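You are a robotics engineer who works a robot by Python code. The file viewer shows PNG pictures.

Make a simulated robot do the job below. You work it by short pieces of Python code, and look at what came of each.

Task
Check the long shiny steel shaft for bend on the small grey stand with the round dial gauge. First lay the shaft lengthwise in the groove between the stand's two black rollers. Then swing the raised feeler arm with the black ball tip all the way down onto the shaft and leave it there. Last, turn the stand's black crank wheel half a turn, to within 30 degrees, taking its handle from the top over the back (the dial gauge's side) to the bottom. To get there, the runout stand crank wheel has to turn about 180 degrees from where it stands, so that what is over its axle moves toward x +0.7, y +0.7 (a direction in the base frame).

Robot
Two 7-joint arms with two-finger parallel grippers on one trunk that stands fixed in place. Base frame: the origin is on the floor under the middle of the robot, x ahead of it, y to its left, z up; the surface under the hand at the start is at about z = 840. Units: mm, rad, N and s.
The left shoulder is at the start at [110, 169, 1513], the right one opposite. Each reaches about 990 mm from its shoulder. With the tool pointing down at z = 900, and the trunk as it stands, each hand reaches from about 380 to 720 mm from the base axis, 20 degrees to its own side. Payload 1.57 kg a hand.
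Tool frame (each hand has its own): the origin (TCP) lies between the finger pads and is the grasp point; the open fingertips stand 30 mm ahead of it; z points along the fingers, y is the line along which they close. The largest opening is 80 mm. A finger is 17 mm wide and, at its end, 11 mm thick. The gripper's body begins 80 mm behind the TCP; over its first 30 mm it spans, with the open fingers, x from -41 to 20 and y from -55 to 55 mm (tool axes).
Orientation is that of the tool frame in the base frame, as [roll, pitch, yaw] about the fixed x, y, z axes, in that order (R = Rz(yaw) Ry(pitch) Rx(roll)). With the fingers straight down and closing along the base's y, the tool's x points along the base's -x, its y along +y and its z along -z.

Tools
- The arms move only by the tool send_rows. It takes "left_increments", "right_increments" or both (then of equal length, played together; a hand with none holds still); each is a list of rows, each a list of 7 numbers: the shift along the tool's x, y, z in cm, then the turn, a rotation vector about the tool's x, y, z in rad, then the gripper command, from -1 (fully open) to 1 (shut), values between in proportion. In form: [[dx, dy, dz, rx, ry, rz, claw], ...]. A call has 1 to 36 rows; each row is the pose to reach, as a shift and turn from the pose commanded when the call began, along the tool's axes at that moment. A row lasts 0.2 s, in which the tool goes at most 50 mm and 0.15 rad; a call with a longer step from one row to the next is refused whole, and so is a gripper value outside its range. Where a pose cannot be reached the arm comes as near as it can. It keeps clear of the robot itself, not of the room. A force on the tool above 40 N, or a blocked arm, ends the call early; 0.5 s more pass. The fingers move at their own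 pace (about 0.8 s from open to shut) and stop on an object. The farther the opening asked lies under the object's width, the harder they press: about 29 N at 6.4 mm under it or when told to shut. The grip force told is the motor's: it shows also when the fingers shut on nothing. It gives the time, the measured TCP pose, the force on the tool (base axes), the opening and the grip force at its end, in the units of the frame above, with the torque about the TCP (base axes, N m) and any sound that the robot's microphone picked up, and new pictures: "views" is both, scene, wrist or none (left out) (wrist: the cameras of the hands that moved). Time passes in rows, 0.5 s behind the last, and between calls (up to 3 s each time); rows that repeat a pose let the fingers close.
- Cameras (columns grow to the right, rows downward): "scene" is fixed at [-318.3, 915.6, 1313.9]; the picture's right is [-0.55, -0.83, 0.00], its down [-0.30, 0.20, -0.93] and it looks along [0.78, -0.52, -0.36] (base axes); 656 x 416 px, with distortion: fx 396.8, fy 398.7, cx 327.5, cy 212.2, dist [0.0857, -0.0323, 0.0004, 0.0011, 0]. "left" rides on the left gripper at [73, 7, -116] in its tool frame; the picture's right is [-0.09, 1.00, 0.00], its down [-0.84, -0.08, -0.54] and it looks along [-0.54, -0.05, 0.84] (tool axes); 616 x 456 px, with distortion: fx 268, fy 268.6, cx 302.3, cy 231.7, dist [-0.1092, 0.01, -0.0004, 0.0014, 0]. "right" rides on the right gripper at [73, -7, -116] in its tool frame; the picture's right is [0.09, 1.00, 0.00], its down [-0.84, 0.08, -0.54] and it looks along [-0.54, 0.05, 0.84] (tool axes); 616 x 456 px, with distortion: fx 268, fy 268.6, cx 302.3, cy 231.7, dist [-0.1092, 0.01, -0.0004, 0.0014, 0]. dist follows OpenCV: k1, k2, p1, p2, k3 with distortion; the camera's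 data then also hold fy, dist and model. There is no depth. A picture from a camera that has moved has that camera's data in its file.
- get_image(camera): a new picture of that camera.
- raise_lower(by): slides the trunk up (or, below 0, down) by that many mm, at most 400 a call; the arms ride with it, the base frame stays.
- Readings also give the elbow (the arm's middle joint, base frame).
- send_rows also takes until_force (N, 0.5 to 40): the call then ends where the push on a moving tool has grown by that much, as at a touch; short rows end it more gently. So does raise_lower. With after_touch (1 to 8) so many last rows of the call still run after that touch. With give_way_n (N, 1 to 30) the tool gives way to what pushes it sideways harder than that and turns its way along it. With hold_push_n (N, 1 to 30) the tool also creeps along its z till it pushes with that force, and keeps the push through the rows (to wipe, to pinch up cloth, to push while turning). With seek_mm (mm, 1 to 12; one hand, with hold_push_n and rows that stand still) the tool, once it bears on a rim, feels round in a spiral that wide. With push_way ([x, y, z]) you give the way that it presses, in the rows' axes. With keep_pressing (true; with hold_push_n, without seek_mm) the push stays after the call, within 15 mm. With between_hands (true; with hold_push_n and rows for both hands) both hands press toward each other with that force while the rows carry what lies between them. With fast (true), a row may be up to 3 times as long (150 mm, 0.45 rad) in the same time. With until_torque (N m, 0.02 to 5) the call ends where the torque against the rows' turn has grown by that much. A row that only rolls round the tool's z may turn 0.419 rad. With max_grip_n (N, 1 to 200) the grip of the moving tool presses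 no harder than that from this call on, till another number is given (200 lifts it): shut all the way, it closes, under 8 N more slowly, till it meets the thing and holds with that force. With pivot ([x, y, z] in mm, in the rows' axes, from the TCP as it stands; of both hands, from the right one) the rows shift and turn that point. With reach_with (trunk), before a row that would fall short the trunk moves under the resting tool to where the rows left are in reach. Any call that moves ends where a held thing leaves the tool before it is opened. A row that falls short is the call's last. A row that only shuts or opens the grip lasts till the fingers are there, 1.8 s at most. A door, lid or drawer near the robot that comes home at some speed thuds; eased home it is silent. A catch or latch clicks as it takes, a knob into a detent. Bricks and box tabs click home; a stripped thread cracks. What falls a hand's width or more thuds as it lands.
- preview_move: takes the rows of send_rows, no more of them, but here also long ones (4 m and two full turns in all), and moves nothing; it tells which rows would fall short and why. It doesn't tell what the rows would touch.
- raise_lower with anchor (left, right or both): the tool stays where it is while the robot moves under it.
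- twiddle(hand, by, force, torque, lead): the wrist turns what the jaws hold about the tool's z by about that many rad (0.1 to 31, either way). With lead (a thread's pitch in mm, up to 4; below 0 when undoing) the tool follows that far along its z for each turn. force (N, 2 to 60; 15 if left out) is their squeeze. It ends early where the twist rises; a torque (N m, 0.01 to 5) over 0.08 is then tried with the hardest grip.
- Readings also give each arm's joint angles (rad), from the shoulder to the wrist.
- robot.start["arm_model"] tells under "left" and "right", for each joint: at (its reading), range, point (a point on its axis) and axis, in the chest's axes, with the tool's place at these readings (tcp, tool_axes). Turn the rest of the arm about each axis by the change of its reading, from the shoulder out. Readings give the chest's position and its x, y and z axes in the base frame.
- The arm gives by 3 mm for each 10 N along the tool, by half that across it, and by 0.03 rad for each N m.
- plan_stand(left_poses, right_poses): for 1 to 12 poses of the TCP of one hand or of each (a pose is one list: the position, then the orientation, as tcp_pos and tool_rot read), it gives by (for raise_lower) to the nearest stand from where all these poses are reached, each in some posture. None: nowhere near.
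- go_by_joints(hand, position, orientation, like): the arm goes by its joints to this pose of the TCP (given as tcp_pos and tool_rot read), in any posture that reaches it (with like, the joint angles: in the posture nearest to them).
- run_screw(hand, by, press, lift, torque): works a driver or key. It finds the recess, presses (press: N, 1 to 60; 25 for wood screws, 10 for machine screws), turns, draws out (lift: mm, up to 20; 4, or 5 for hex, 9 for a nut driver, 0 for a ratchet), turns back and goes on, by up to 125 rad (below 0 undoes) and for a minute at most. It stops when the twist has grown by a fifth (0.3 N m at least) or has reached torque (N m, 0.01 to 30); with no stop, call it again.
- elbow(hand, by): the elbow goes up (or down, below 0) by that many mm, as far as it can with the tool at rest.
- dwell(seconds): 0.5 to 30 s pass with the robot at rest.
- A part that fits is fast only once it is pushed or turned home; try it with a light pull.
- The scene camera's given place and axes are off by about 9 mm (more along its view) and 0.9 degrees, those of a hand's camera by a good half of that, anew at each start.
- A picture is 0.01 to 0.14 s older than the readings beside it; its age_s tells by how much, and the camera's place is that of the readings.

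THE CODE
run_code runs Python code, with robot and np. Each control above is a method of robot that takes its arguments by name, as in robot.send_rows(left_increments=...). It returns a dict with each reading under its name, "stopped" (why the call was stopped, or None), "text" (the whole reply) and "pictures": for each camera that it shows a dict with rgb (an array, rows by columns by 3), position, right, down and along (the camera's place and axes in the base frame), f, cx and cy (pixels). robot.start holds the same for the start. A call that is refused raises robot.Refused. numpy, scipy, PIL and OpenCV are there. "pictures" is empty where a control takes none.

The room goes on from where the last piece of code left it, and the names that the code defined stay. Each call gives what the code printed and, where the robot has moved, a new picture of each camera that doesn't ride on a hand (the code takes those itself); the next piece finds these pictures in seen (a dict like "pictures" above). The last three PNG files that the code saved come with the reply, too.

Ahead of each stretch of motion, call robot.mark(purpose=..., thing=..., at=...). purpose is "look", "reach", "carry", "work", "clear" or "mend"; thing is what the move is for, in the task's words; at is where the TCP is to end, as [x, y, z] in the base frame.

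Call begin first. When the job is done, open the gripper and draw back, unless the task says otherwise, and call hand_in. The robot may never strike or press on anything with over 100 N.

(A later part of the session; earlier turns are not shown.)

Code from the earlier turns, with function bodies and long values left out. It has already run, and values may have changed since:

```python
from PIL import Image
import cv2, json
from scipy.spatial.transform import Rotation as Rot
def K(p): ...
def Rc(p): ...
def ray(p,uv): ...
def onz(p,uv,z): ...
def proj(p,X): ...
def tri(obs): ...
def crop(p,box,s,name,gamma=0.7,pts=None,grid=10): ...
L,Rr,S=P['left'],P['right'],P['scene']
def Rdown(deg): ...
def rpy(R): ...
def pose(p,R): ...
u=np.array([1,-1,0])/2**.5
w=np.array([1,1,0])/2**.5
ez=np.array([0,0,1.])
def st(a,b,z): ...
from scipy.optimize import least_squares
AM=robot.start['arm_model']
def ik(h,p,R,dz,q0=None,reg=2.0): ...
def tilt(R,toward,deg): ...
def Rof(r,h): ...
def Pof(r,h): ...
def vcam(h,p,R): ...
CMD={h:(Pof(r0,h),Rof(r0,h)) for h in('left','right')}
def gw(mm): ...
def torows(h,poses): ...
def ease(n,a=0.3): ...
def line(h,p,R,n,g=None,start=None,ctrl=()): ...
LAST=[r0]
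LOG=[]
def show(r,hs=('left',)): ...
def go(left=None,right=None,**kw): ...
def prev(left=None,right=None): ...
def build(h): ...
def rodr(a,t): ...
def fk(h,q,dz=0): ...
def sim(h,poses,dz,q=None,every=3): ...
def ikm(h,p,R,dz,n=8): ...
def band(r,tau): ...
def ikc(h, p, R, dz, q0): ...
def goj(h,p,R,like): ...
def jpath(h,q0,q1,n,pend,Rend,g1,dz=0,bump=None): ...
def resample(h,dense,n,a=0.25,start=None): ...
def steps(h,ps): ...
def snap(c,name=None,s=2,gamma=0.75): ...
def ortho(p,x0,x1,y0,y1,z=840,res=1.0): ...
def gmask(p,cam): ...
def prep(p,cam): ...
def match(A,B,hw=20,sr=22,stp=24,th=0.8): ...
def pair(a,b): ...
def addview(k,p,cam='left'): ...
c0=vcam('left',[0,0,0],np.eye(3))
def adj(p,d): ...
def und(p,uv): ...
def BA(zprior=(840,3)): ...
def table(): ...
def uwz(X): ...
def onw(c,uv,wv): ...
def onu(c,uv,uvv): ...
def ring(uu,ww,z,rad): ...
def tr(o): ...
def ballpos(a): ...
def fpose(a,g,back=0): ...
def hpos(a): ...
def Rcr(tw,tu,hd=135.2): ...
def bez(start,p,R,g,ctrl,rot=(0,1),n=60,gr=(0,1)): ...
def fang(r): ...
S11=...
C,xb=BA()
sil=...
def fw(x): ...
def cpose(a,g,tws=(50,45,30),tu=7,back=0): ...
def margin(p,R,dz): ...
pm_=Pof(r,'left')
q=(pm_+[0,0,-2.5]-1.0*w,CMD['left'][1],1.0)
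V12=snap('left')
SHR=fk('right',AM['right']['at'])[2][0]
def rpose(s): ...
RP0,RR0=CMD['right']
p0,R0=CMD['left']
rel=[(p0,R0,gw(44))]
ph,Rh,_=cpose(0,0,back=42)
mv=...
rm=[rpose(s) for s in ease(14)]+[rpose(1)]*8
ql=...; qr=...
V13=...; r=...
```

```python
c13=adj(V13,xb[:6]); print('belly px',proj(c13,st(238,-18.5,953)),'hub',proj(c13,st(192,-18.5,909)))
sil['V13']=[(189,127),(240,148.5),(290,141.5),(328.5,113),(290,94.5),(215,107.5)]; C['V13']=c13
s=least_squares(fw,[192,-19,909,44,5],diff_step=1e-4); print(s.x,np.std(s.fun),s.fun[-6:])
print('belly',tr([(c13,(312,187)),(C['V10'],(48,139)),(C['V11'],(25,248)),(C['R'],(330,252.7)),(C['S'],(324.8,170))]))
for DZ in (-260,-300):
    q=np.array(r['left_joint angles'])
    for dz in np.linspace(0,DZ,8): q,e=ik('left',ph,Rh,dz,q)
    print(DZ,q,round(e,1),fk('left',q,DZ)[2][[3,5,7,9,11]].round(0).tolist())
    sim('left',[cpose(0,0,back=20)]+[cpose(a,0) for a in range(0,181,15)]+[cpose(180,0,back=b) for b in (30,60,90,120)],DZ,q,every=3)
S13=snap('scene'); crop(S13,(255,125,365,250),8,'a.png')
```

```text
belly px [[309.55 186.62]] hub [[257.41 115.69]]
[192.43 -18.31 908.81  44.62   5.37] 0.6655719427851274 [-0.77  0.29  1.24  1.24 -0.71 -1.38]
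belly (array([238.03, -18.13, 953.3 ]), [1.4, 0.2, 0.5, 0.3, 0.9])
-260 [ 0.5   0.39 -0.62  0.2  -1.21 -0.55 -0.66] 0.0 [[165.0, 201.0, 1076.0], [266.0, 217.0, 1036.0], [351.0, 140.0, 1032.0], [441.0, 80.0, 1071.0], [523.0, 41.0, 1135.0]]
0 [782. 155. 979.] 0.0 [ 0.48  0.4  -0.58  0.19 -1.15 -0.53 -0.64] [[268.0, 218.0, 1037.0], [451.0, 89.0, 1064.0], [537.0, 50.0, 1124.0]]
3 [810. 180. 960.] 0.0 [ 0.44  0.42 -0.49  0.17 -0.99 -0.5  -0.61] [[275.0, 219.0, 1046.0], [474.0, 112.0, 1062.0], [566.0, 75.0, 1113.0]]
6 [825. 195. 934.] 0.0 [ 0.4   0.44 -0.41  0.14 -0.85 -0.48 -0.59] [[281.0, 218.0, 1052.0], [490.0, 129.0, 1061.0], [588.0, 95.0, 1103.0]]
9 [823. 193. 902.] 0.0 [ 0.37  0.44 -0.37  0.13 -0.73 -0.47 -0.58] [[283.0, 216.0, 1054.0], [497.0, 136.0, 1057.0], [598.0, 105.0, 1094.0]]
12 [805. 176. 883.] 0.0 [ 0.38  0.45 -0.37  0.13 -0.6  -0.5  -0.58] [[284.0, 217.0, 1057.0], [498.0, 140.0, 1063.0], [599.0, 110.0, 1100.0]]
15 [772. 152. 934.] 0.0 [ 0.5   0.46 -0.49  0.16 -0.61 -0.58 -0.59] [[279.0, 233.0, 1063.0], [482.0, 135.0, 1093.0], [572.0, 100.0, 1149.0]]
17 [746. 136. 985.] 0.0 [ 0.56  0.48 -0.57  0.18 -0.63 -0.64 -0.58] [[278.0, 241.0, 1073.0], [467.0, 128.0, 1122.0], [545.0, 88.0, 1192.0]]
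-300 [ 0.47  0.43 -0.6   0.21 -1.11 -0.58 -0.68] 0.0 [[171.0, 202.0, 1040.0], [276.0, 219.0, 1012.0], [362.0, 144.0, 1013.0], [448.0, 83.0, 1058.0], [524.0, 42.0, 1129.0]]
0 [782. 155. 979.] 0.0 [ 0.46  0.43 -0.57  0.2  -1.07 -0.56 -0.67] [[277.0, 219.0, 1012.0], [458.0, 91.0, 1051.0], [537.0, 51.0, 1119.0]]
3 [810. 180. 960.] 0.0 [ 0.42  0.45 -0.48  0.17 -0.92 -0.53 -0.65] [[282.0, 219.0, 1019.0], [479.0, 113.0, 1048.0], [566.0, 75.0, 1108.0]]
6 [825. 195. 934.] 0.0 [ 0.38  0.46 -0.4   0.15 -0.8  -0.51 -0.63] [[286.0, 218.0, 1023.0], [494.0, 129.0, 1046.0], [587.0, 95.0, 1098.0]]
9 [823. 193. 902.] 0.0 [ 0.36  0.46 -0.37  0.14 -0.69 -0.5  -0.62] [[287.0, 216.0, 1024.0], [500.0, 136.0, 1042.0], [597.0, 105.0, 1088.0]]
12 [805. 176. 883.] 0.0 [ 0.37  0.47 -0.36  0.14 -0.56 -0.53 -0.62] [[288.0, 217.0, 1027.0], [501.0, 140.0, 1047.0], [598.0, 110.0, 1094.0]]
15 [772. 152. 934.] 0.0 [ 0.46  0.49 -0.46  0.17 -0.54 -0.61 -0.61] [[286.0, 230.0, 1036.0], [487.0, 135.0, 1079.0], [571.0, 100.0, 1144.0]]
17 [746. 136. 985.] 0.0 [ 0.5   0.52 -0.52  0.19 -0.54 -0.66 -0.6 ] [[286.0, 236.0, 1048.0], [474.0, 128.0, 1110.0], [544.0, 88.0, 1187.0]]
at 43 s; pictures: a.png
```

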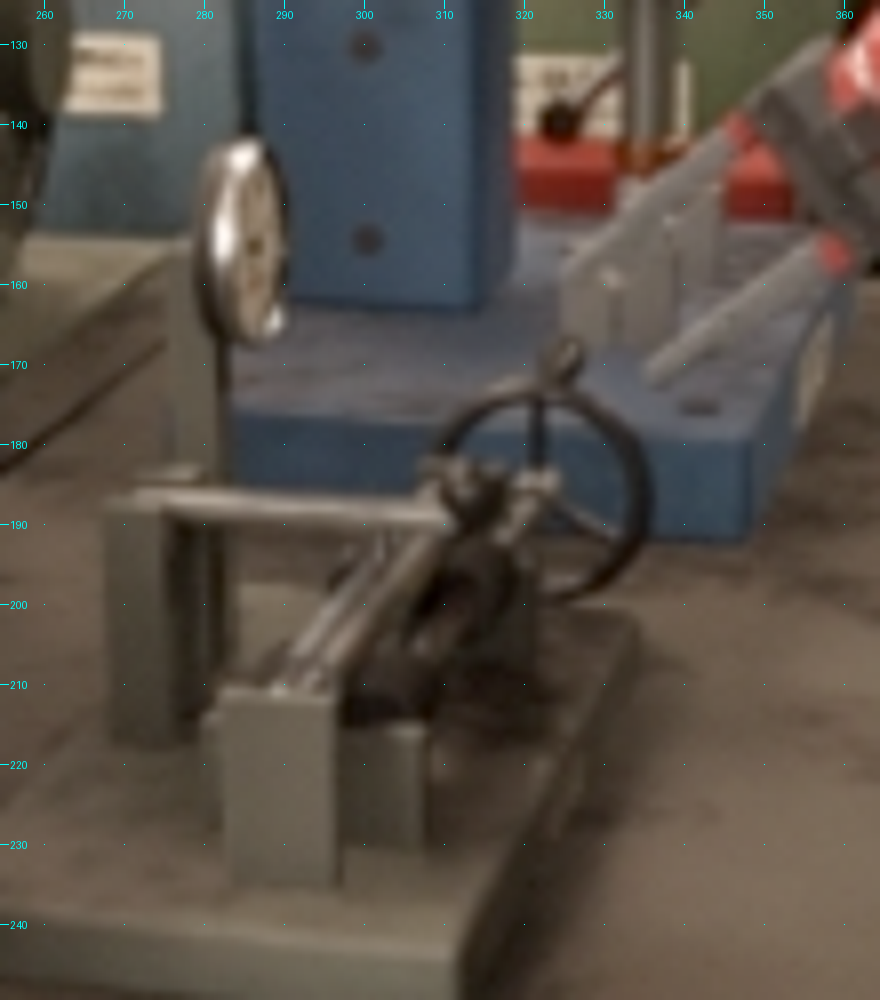

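```python
r=robot.raise_lower(by=-270,anchor='left'); LAST[0]=r; LOG.append(r); show(r,['left']); print(Pof(r,'right'))
V14=snap('left','a.png')
ap=line('left',*cpose(0,0)[:2],4)
prev(ap+[cpose(a,1) for a in range(10,181,10)]+[cpose(180,0,back=b) for b in (30,60,90,120)])
```

```text
t 48.2 stopped None
left pos [769.1 147.2 993.2] err [0.96 1.66 0.64] roterr [ 0.03  0.15 -0.04] F [-0.7, 0.3, 0.0] T [0.05, -0.02, 0.03] w 44.5 0.1 
  q [0.508, 0.4, -0.63, 0.204, -1.197, -0.555, -0.686] elbow [438.0, 81.2, 1066.4] chest [3.9, -0.6, 1159.6]
[ 651.2 -228.1  953.9]
every row is in reach
at 48 s; pictures: scene, a.png
```

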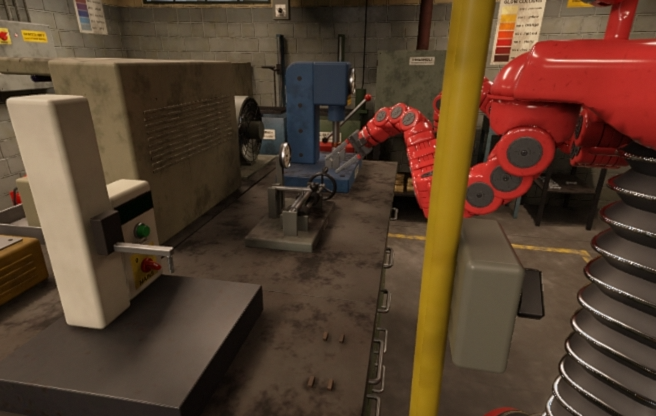

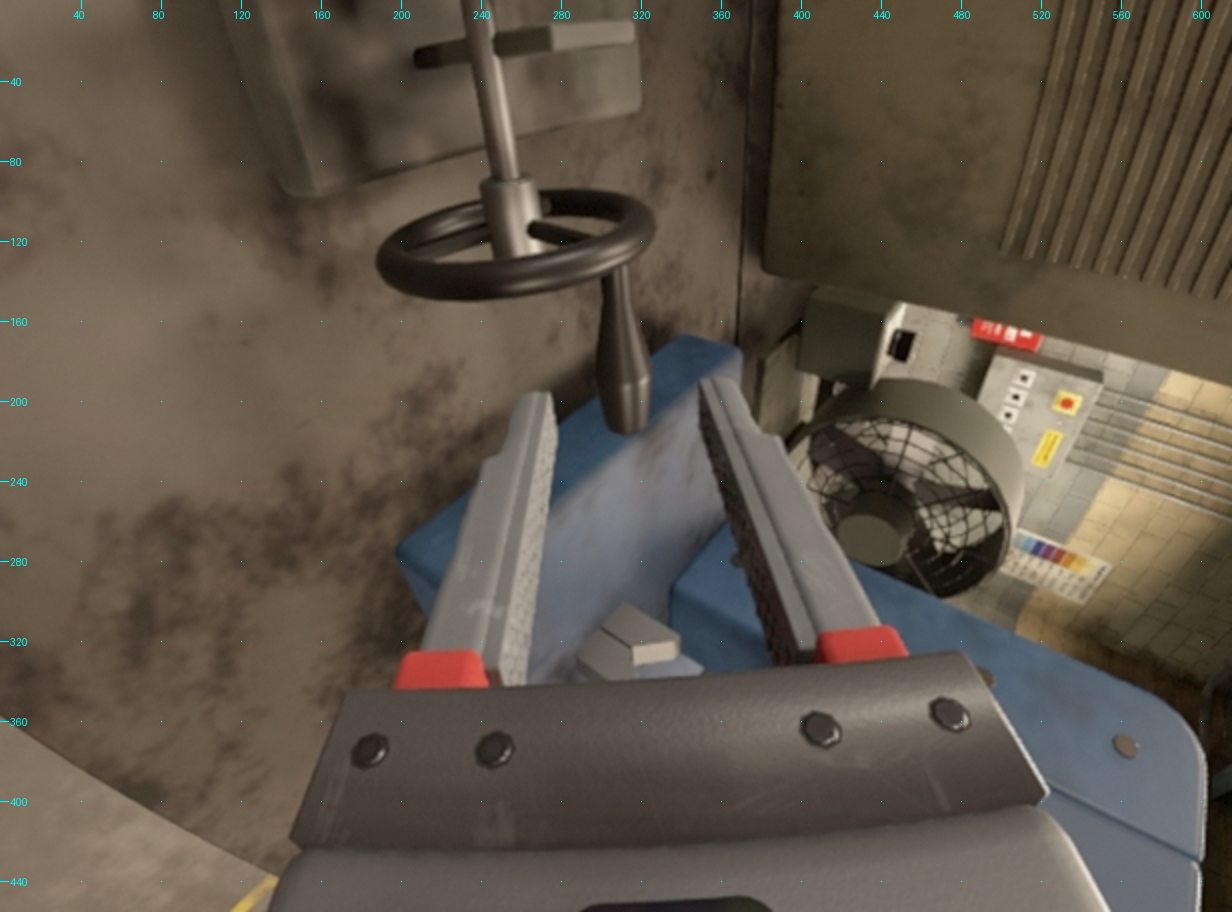

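```python
CMD['left']=(CMD['left'][0]+[0.6,0.9,0.5],CMD['left'][1]); AX=st(238,-18.3,909); CR=44.4; DH=19
r=go(left=line('left',*cpose(0,0)[:2],4,g=gw(36)))
r=go(left=[cpose(0,1.0)],max_grip_n=10)
V15=snap('left'); crop(V15,(180,100,420,300),5,'a.png',pts=proj(adj(c0,xb[:6]),[[0,0,DH]]),grid=20)
S15=snap('scene'); crop(S15,(295,140,360,215),13,'b.png')
```

```text
t 49.5 stopped None
left pos [796.5 165.8 966.1] err [0.69 1.42 0.58] roterr [-0.22  0.45 -0.08] F [0.6, 0.0, -0.4] T [-0.03, -0.02, 0.0] w 37.5 0.1 
  q [0.389, 0.398, -0.504, 0.213, -1.08, -0.529, -0.712] elbow [458.5, 88.9, 1049.6] chest [5.1, 0.4, 1157.2]
  | left joints allow a turn about the tool's z of: [2.618, -3.84]
t 51.0 stopped None
left pos [796.1 165.7 965.7] err [0.29 1.32 0.18] roterr [ 0.1  -0.02  0.08] F [0.3, 1.8, 0.9] T [0.02, -0.06, 0.01] w 21.7 9.0 
  q [0.387, 0.396, -0.506, 0.213, -1.096, -0.527, -0.71] elbow [462.4, 84.5, 1047.1] chest [5.0, 0.5, 1157.2]
  | left joints allow a turn about the tool's z of: [2.618, -3.84]
at 51 s; pictures: scene, a.png, b.png
```

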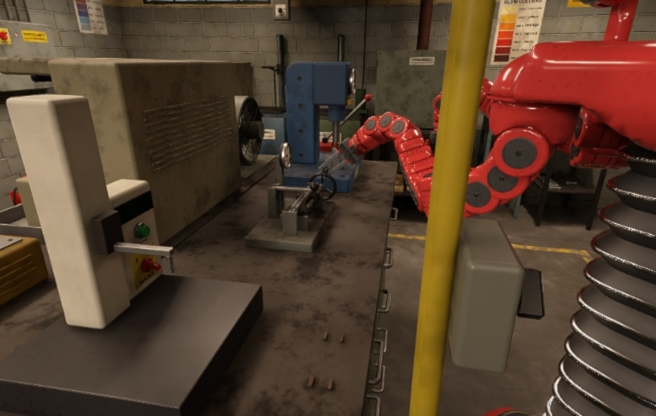

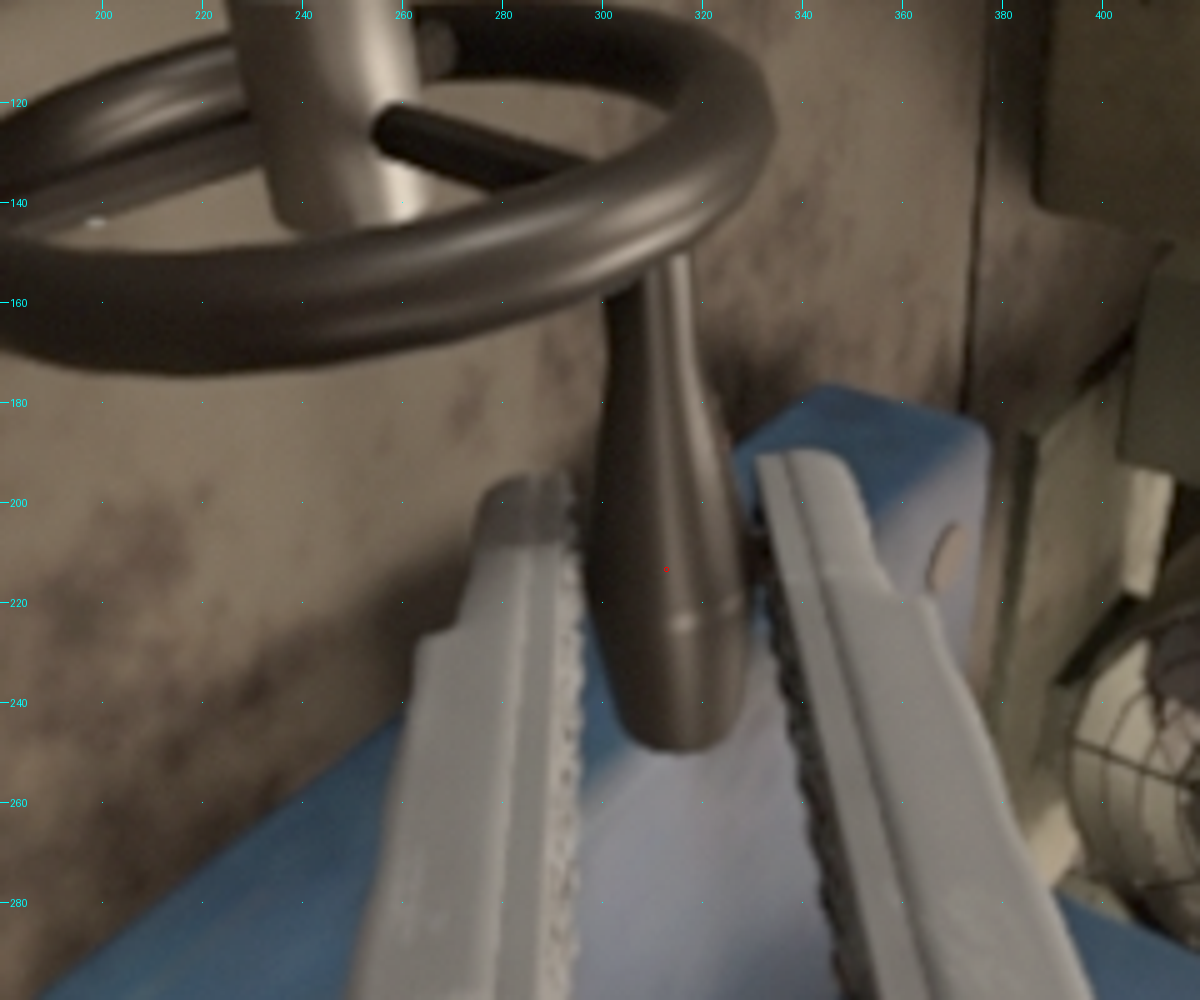

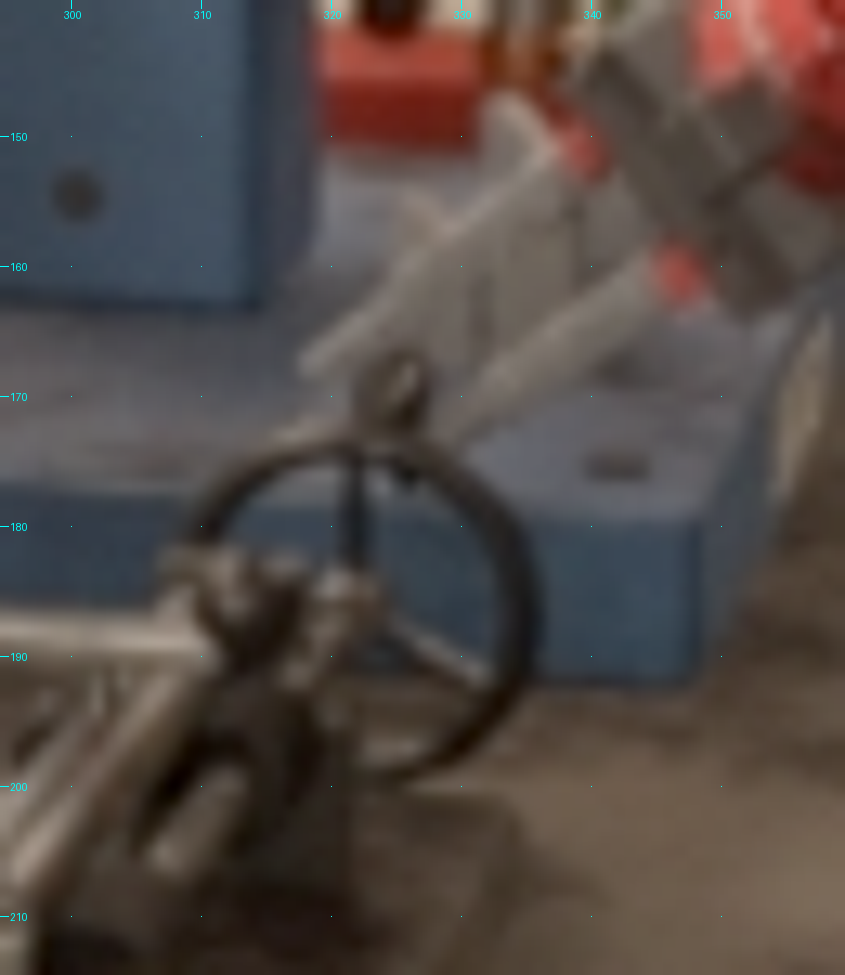

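```python
robot.mark(purpose='work',thing='black crank wheel',at=cpose(180,1)[0].round(0).tolist())
def cang(r): b=Pof(r,'left')+DH*Rof(r,'left')[:,2]-AX; return round(float(np.degrees(np.arctan2(b@w,b[2]))%360),1),round(float(np.hypot(b@w,b[2])),1)
r=go(left=[cpose(100*s,1.0) for s in ease(12,0.2)]); print(cang(r),'F uwz',np.array(r['left_wrist_force'])@np.array([u,w,ez]).T)
V16=snap('left'); crop(V16,(200,60,460,300),4,'a.png',pts=proj(adj(c0,xb[:6]),[[0,0,DH]]),grid=20)
S16=snap('scene'); crop(S16,(265,140,360,245),9,'b.png')
```

```text
t 53.8 stopped None
left pos [831.  201.8 917.4] err [3.29 5.52 2.5 ] roterr [ 0.14 -0.12  0.02] F [9.5, 7.3, 0.7] T [0.06, -0.04, 0.04] w 21.2 8.3 
  q [0.375, 0.442, -0.379, 0.148, -0.771, -0.483, -0.628] elbow [495.8, 131.2, 1053.9] chest [4.8, 0.8, 1158.3]
  | left joints allow a turn about the tool's z of: [2.793, -3.84]
(95.9, 50.3) F uwz [ 1.56 11.88  0.7 ]
at 54 s; pictures: scene, a.png, b.png
```

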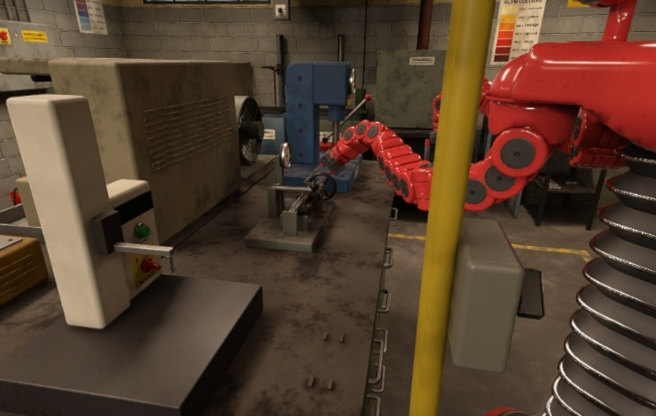

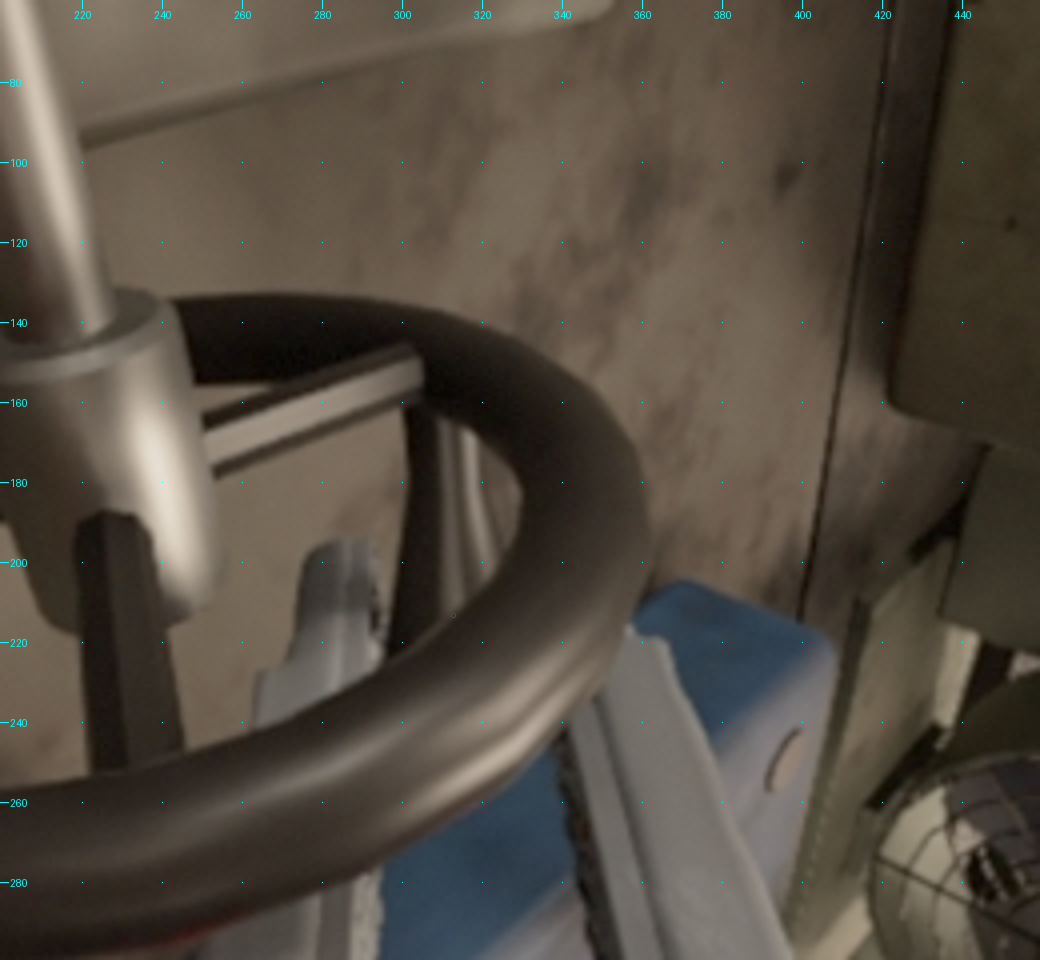

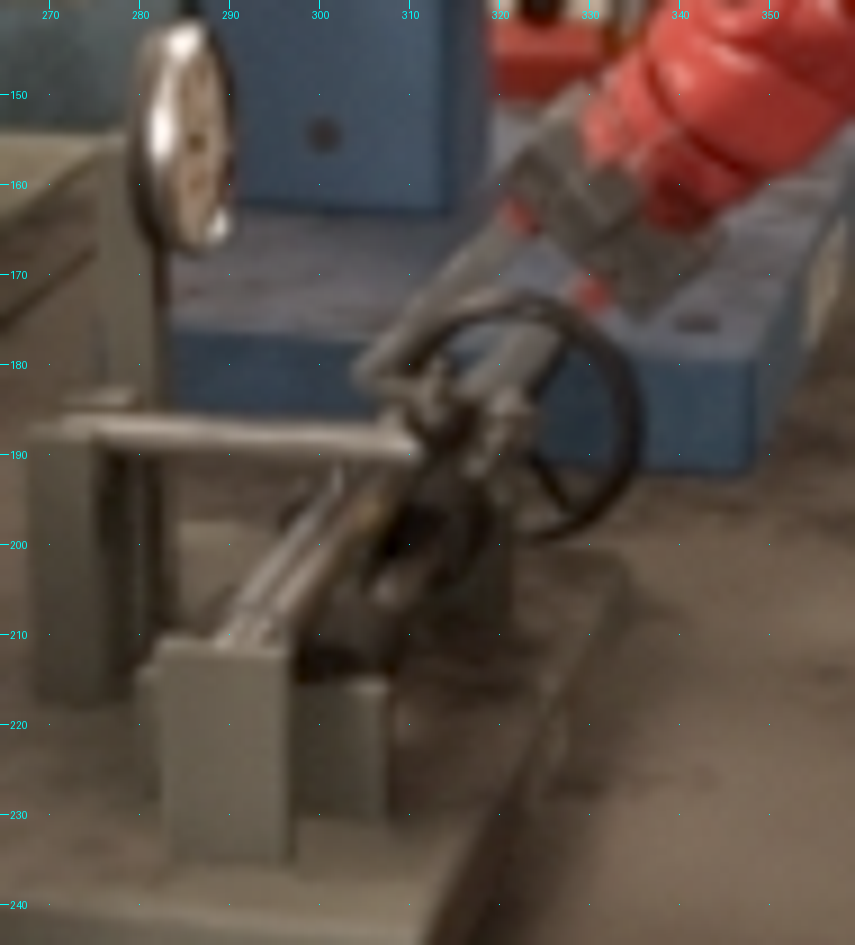

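```python
TW=(50,45,26)
arc=[cpose(100+80*s,1.0,TW,back=-4*(1-s)) for s in ease(11,0.2)]
t=robot.preview_move(left_increments=torows('left',arc+[cpose(180,0,TW,back=b) for b in (30,60,90)]))['text']; print(t)
if t.startswith('every'):
    r=go(left=arc); print(cang(r),'F uwz',np.array(r['left_wrist_force'])@np.array([u,w,ez]).T)
    V17=snap('left','a.png')
    S17=snap('scene'); crop(S17,(265,140,360,245),9,'b.png')
    p,R=Pof(r,'left'),Rof(r,'left'); print('lowest finger corner',min((p+R@[a,b,30])[2] for a in (-8.5,8.5) for b in (-21.6,21.6)))
```

```text
every row is in reach
t 56.3 stopped None
left pos [800.5 171.  880.5] err [ 0.32  2.25 -1.05] roterr [0.11 0.16 0.19] F [-0.2, 2.3, -0.7] T [0.01, 0.06, 0.02] w 21.4 8.3 
  q [0.344, 0.478, -0.319, 0.122, -0.41, -0.534, -0.614] elbow [509.2, 149.8, 1074.8] chest [4.0, -0.4, 1156.7]
  | left joints allow a turn about the tool's z of: [2.443, -3.84]
(177.7, 45.5) F uwz [-1.77  1.48 -0.7 ]
lowest finger corner 843.3522219620716
at 56 s; pictures: scene, a.png, b.png
```

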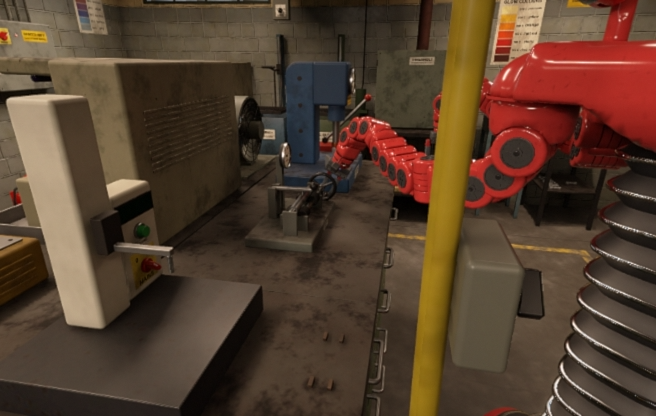

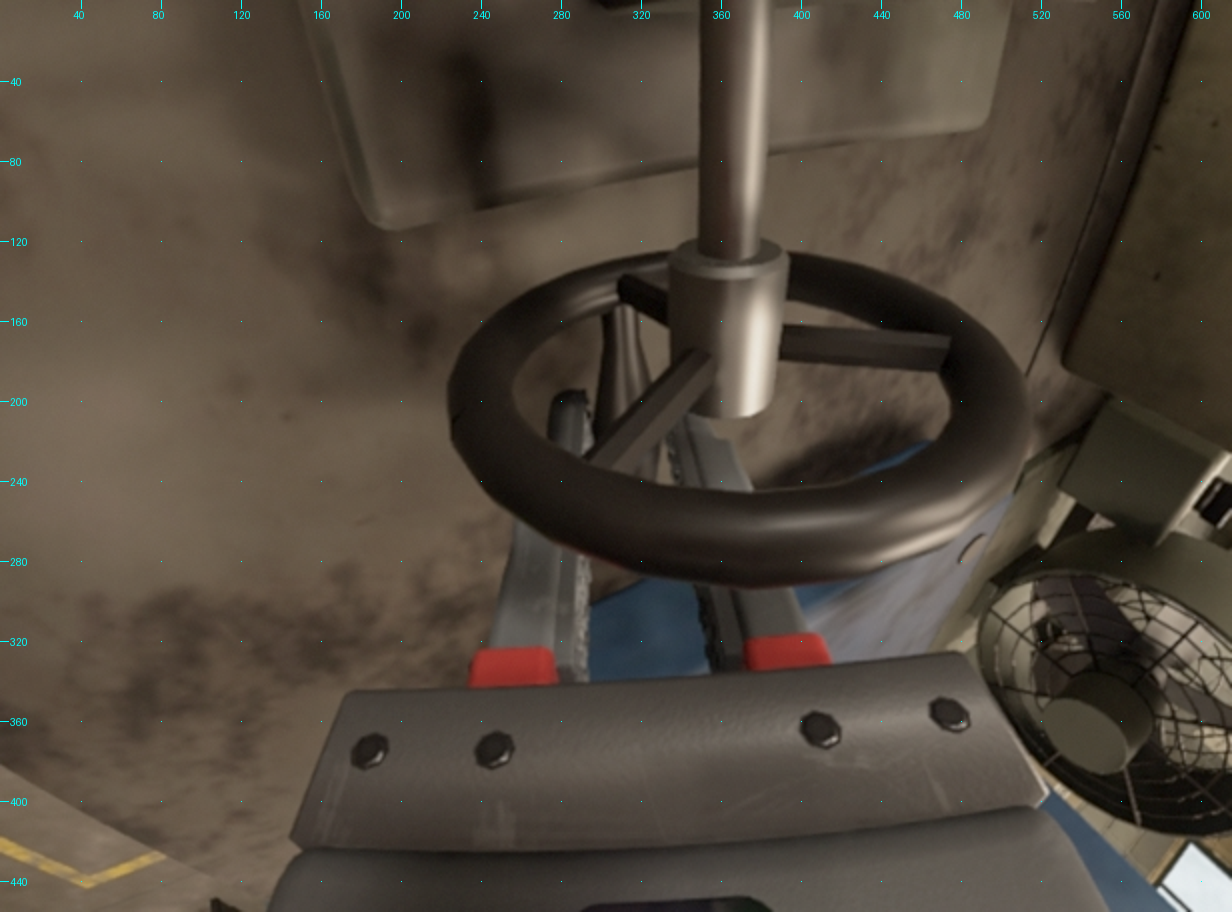

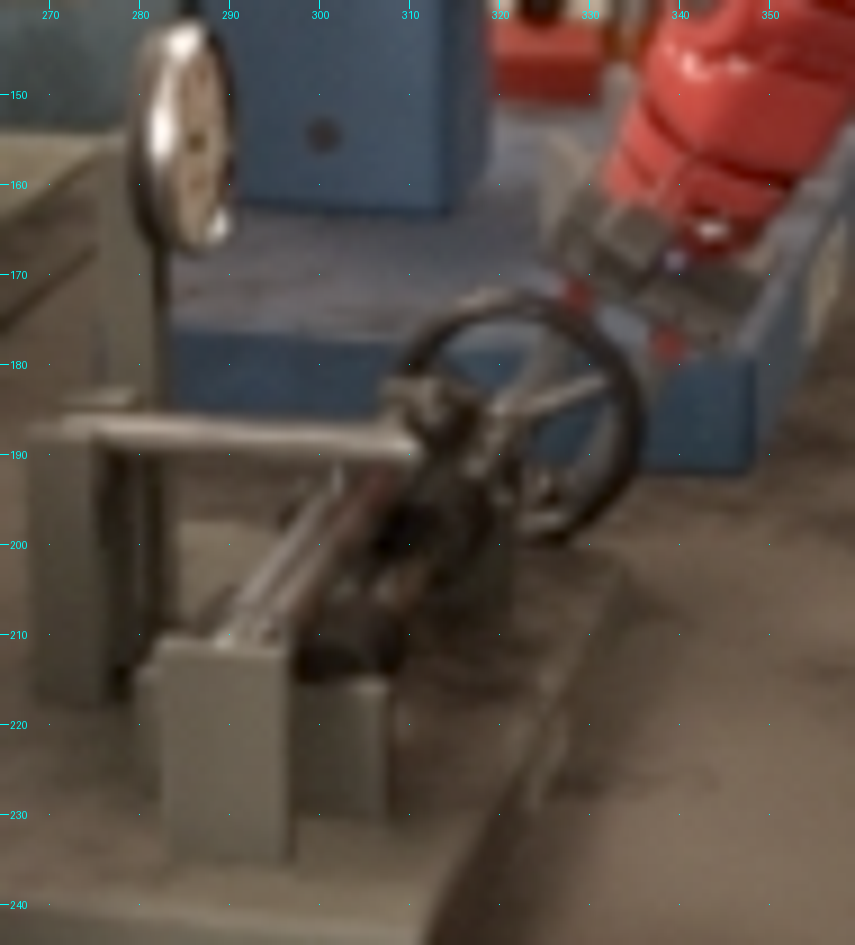

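```python
p0,R0=CMD['left']; rel=[(p0+[0,0,0.5],R0,gw(30))]
pe=st(215,-125,1015); Re=Rcr(34,7)
out=resample('left',bez(rel[-1],pe,Re,-1.0,[p0-90*R0[:,2]],rot=(0.3,1),gr=(0.08,0.8)),11,a=0.3,start=rel[-1])
t=robot.preview_move(left_increments=torows('left',rel+out))['text']; print(t)
if t.startswith('every'):
    robot.mark(purpose='clear',thing='black crank wheel',at=pe.round(0).tolist())
    r=go(left=rel+rel)
    if r['left_width']>26:
        r=go(left=out)
    V18=snap('left','a.png'); S18=snap('scene'); crop(S18,(240,130,360,255),8,'b.png')
```

```text
every row is in reach
t 57.2 stopped None
left pos [800.4 169.5 882.6] err [0.22 0.75 0.55] roterr [-0.09  0.21  0.29] F [0.2, 0.1, -0.3] T [-0.01, -0.03, 0.02] w 30.4 0.1 
  q [0.34, 0.482, -0.318, 0.12, -0.403, -0.534, -0.611] elbow [511.3, 149.6, 1077.5] chest [4.0, -0.7, 1156.7]
  | left joints allow a turn about the tool's z of: [2.443, -3.84]
t 59.9 stopped None
left pos [ 715.4  113.9 1015.1] err [-0.55  0.12  0.1 ] roterr [-0.03  0.05 -0.15] F [-0.3, 0.9, 0.2] T [-0.02, -0.04, -0.01] w 79.4 0.1 
  q [0.494, 0.45, -0.635, 0.246, -0.935, -0.686, -0.71] elbow [440.0, 82.7, 1113.2] chest [4.1, 0.2, 1159.2]
  | left joints allow a turn about the tool's z of: [2.269, -3.665]
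at 60 s; pictures: scene, a.png, b.png
```

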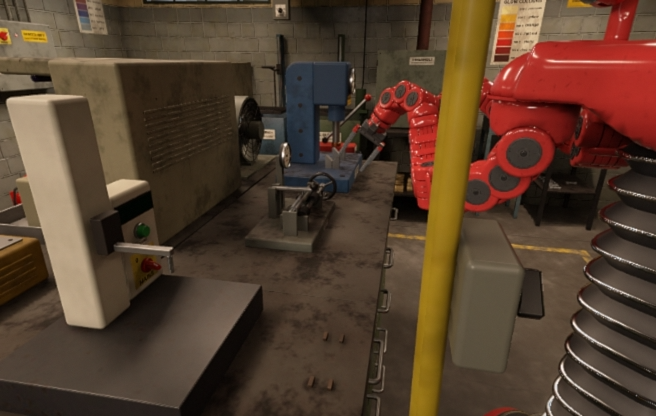

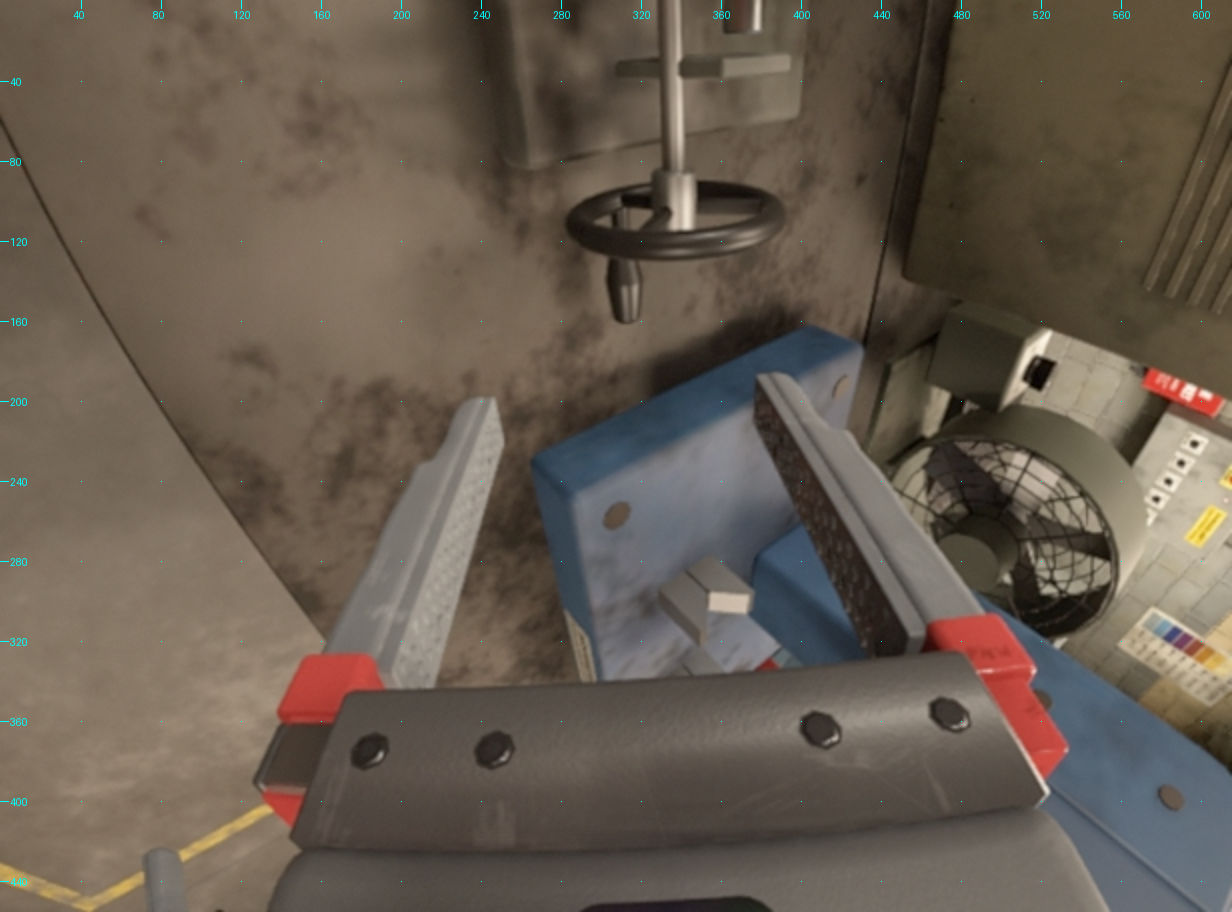

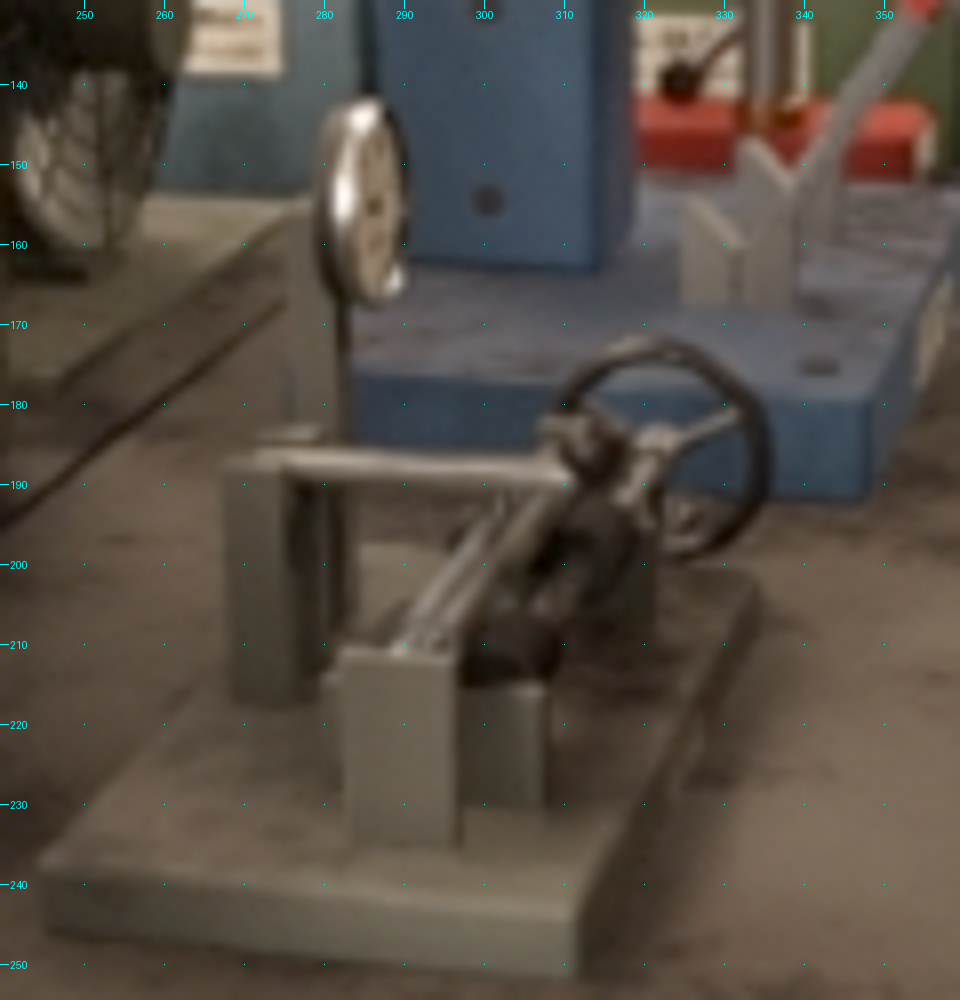

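```python
c18=adj(V18,xb[:6]); aa=np.arange(130,230,0.5)
d=[np.linalg.norm(proj(c18,hpos(a))[0]-[311.5,139]) for a in aa]; print('crank deg',aa[np.argmin(d)],min(d))
print('shaft end',uwz(onw(c18,(370.5,15),0)))
print('feeler top at hinge / tip',uwz(onu(C['S'],(274,186.5),0)),uwz(onu(C['S'],(308,188),0)))
g=lambda p:cv2.cvtColor(p['rgb'],cv2.COLOR_RGB2GRAY).astype(float)
for n,p in (('held down',S11),('now',S18)):
    col=g(p)[183:192,292:305].mean(1); col-=col.min(); print(n,(col**2@np.arange(183,192))/np.sum(col**2))
Image.fromarray(np.clip(np.abs(g(S)-g(S18))*4,0,255).astype(np.uint8)).resize((1312,832)).save('a.png')
```

```text
crank deg 178.0 2.3260646061967023
shaft end [121.63   0.   929.84]
feeler top at hinge / tip [  0.    86.82 958.5 ] [  0.   -17.56 961.17]
held down 188.0836373039722
now 188.06284151998278
at 60 s; pictures: a.png
```

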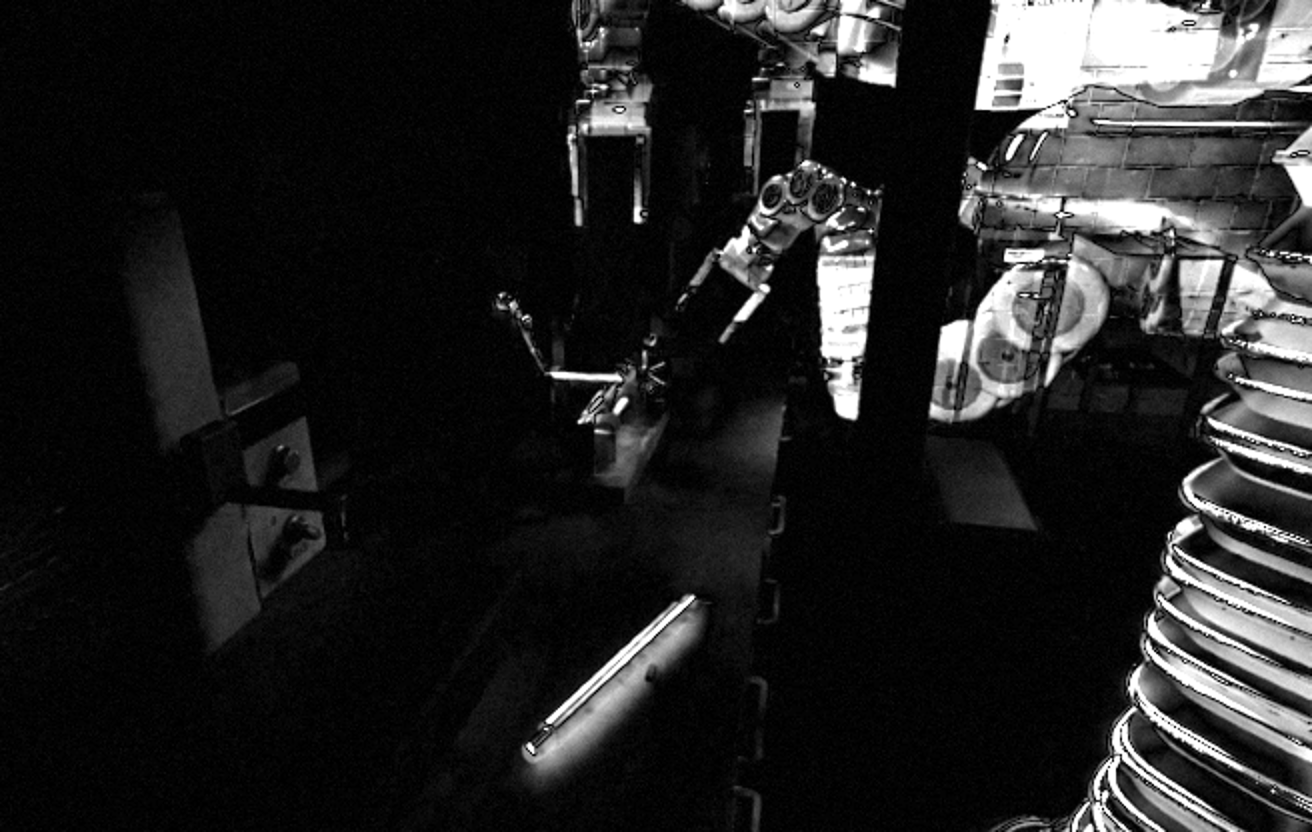

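Request:
hand_in()

```text
Handed in.
```

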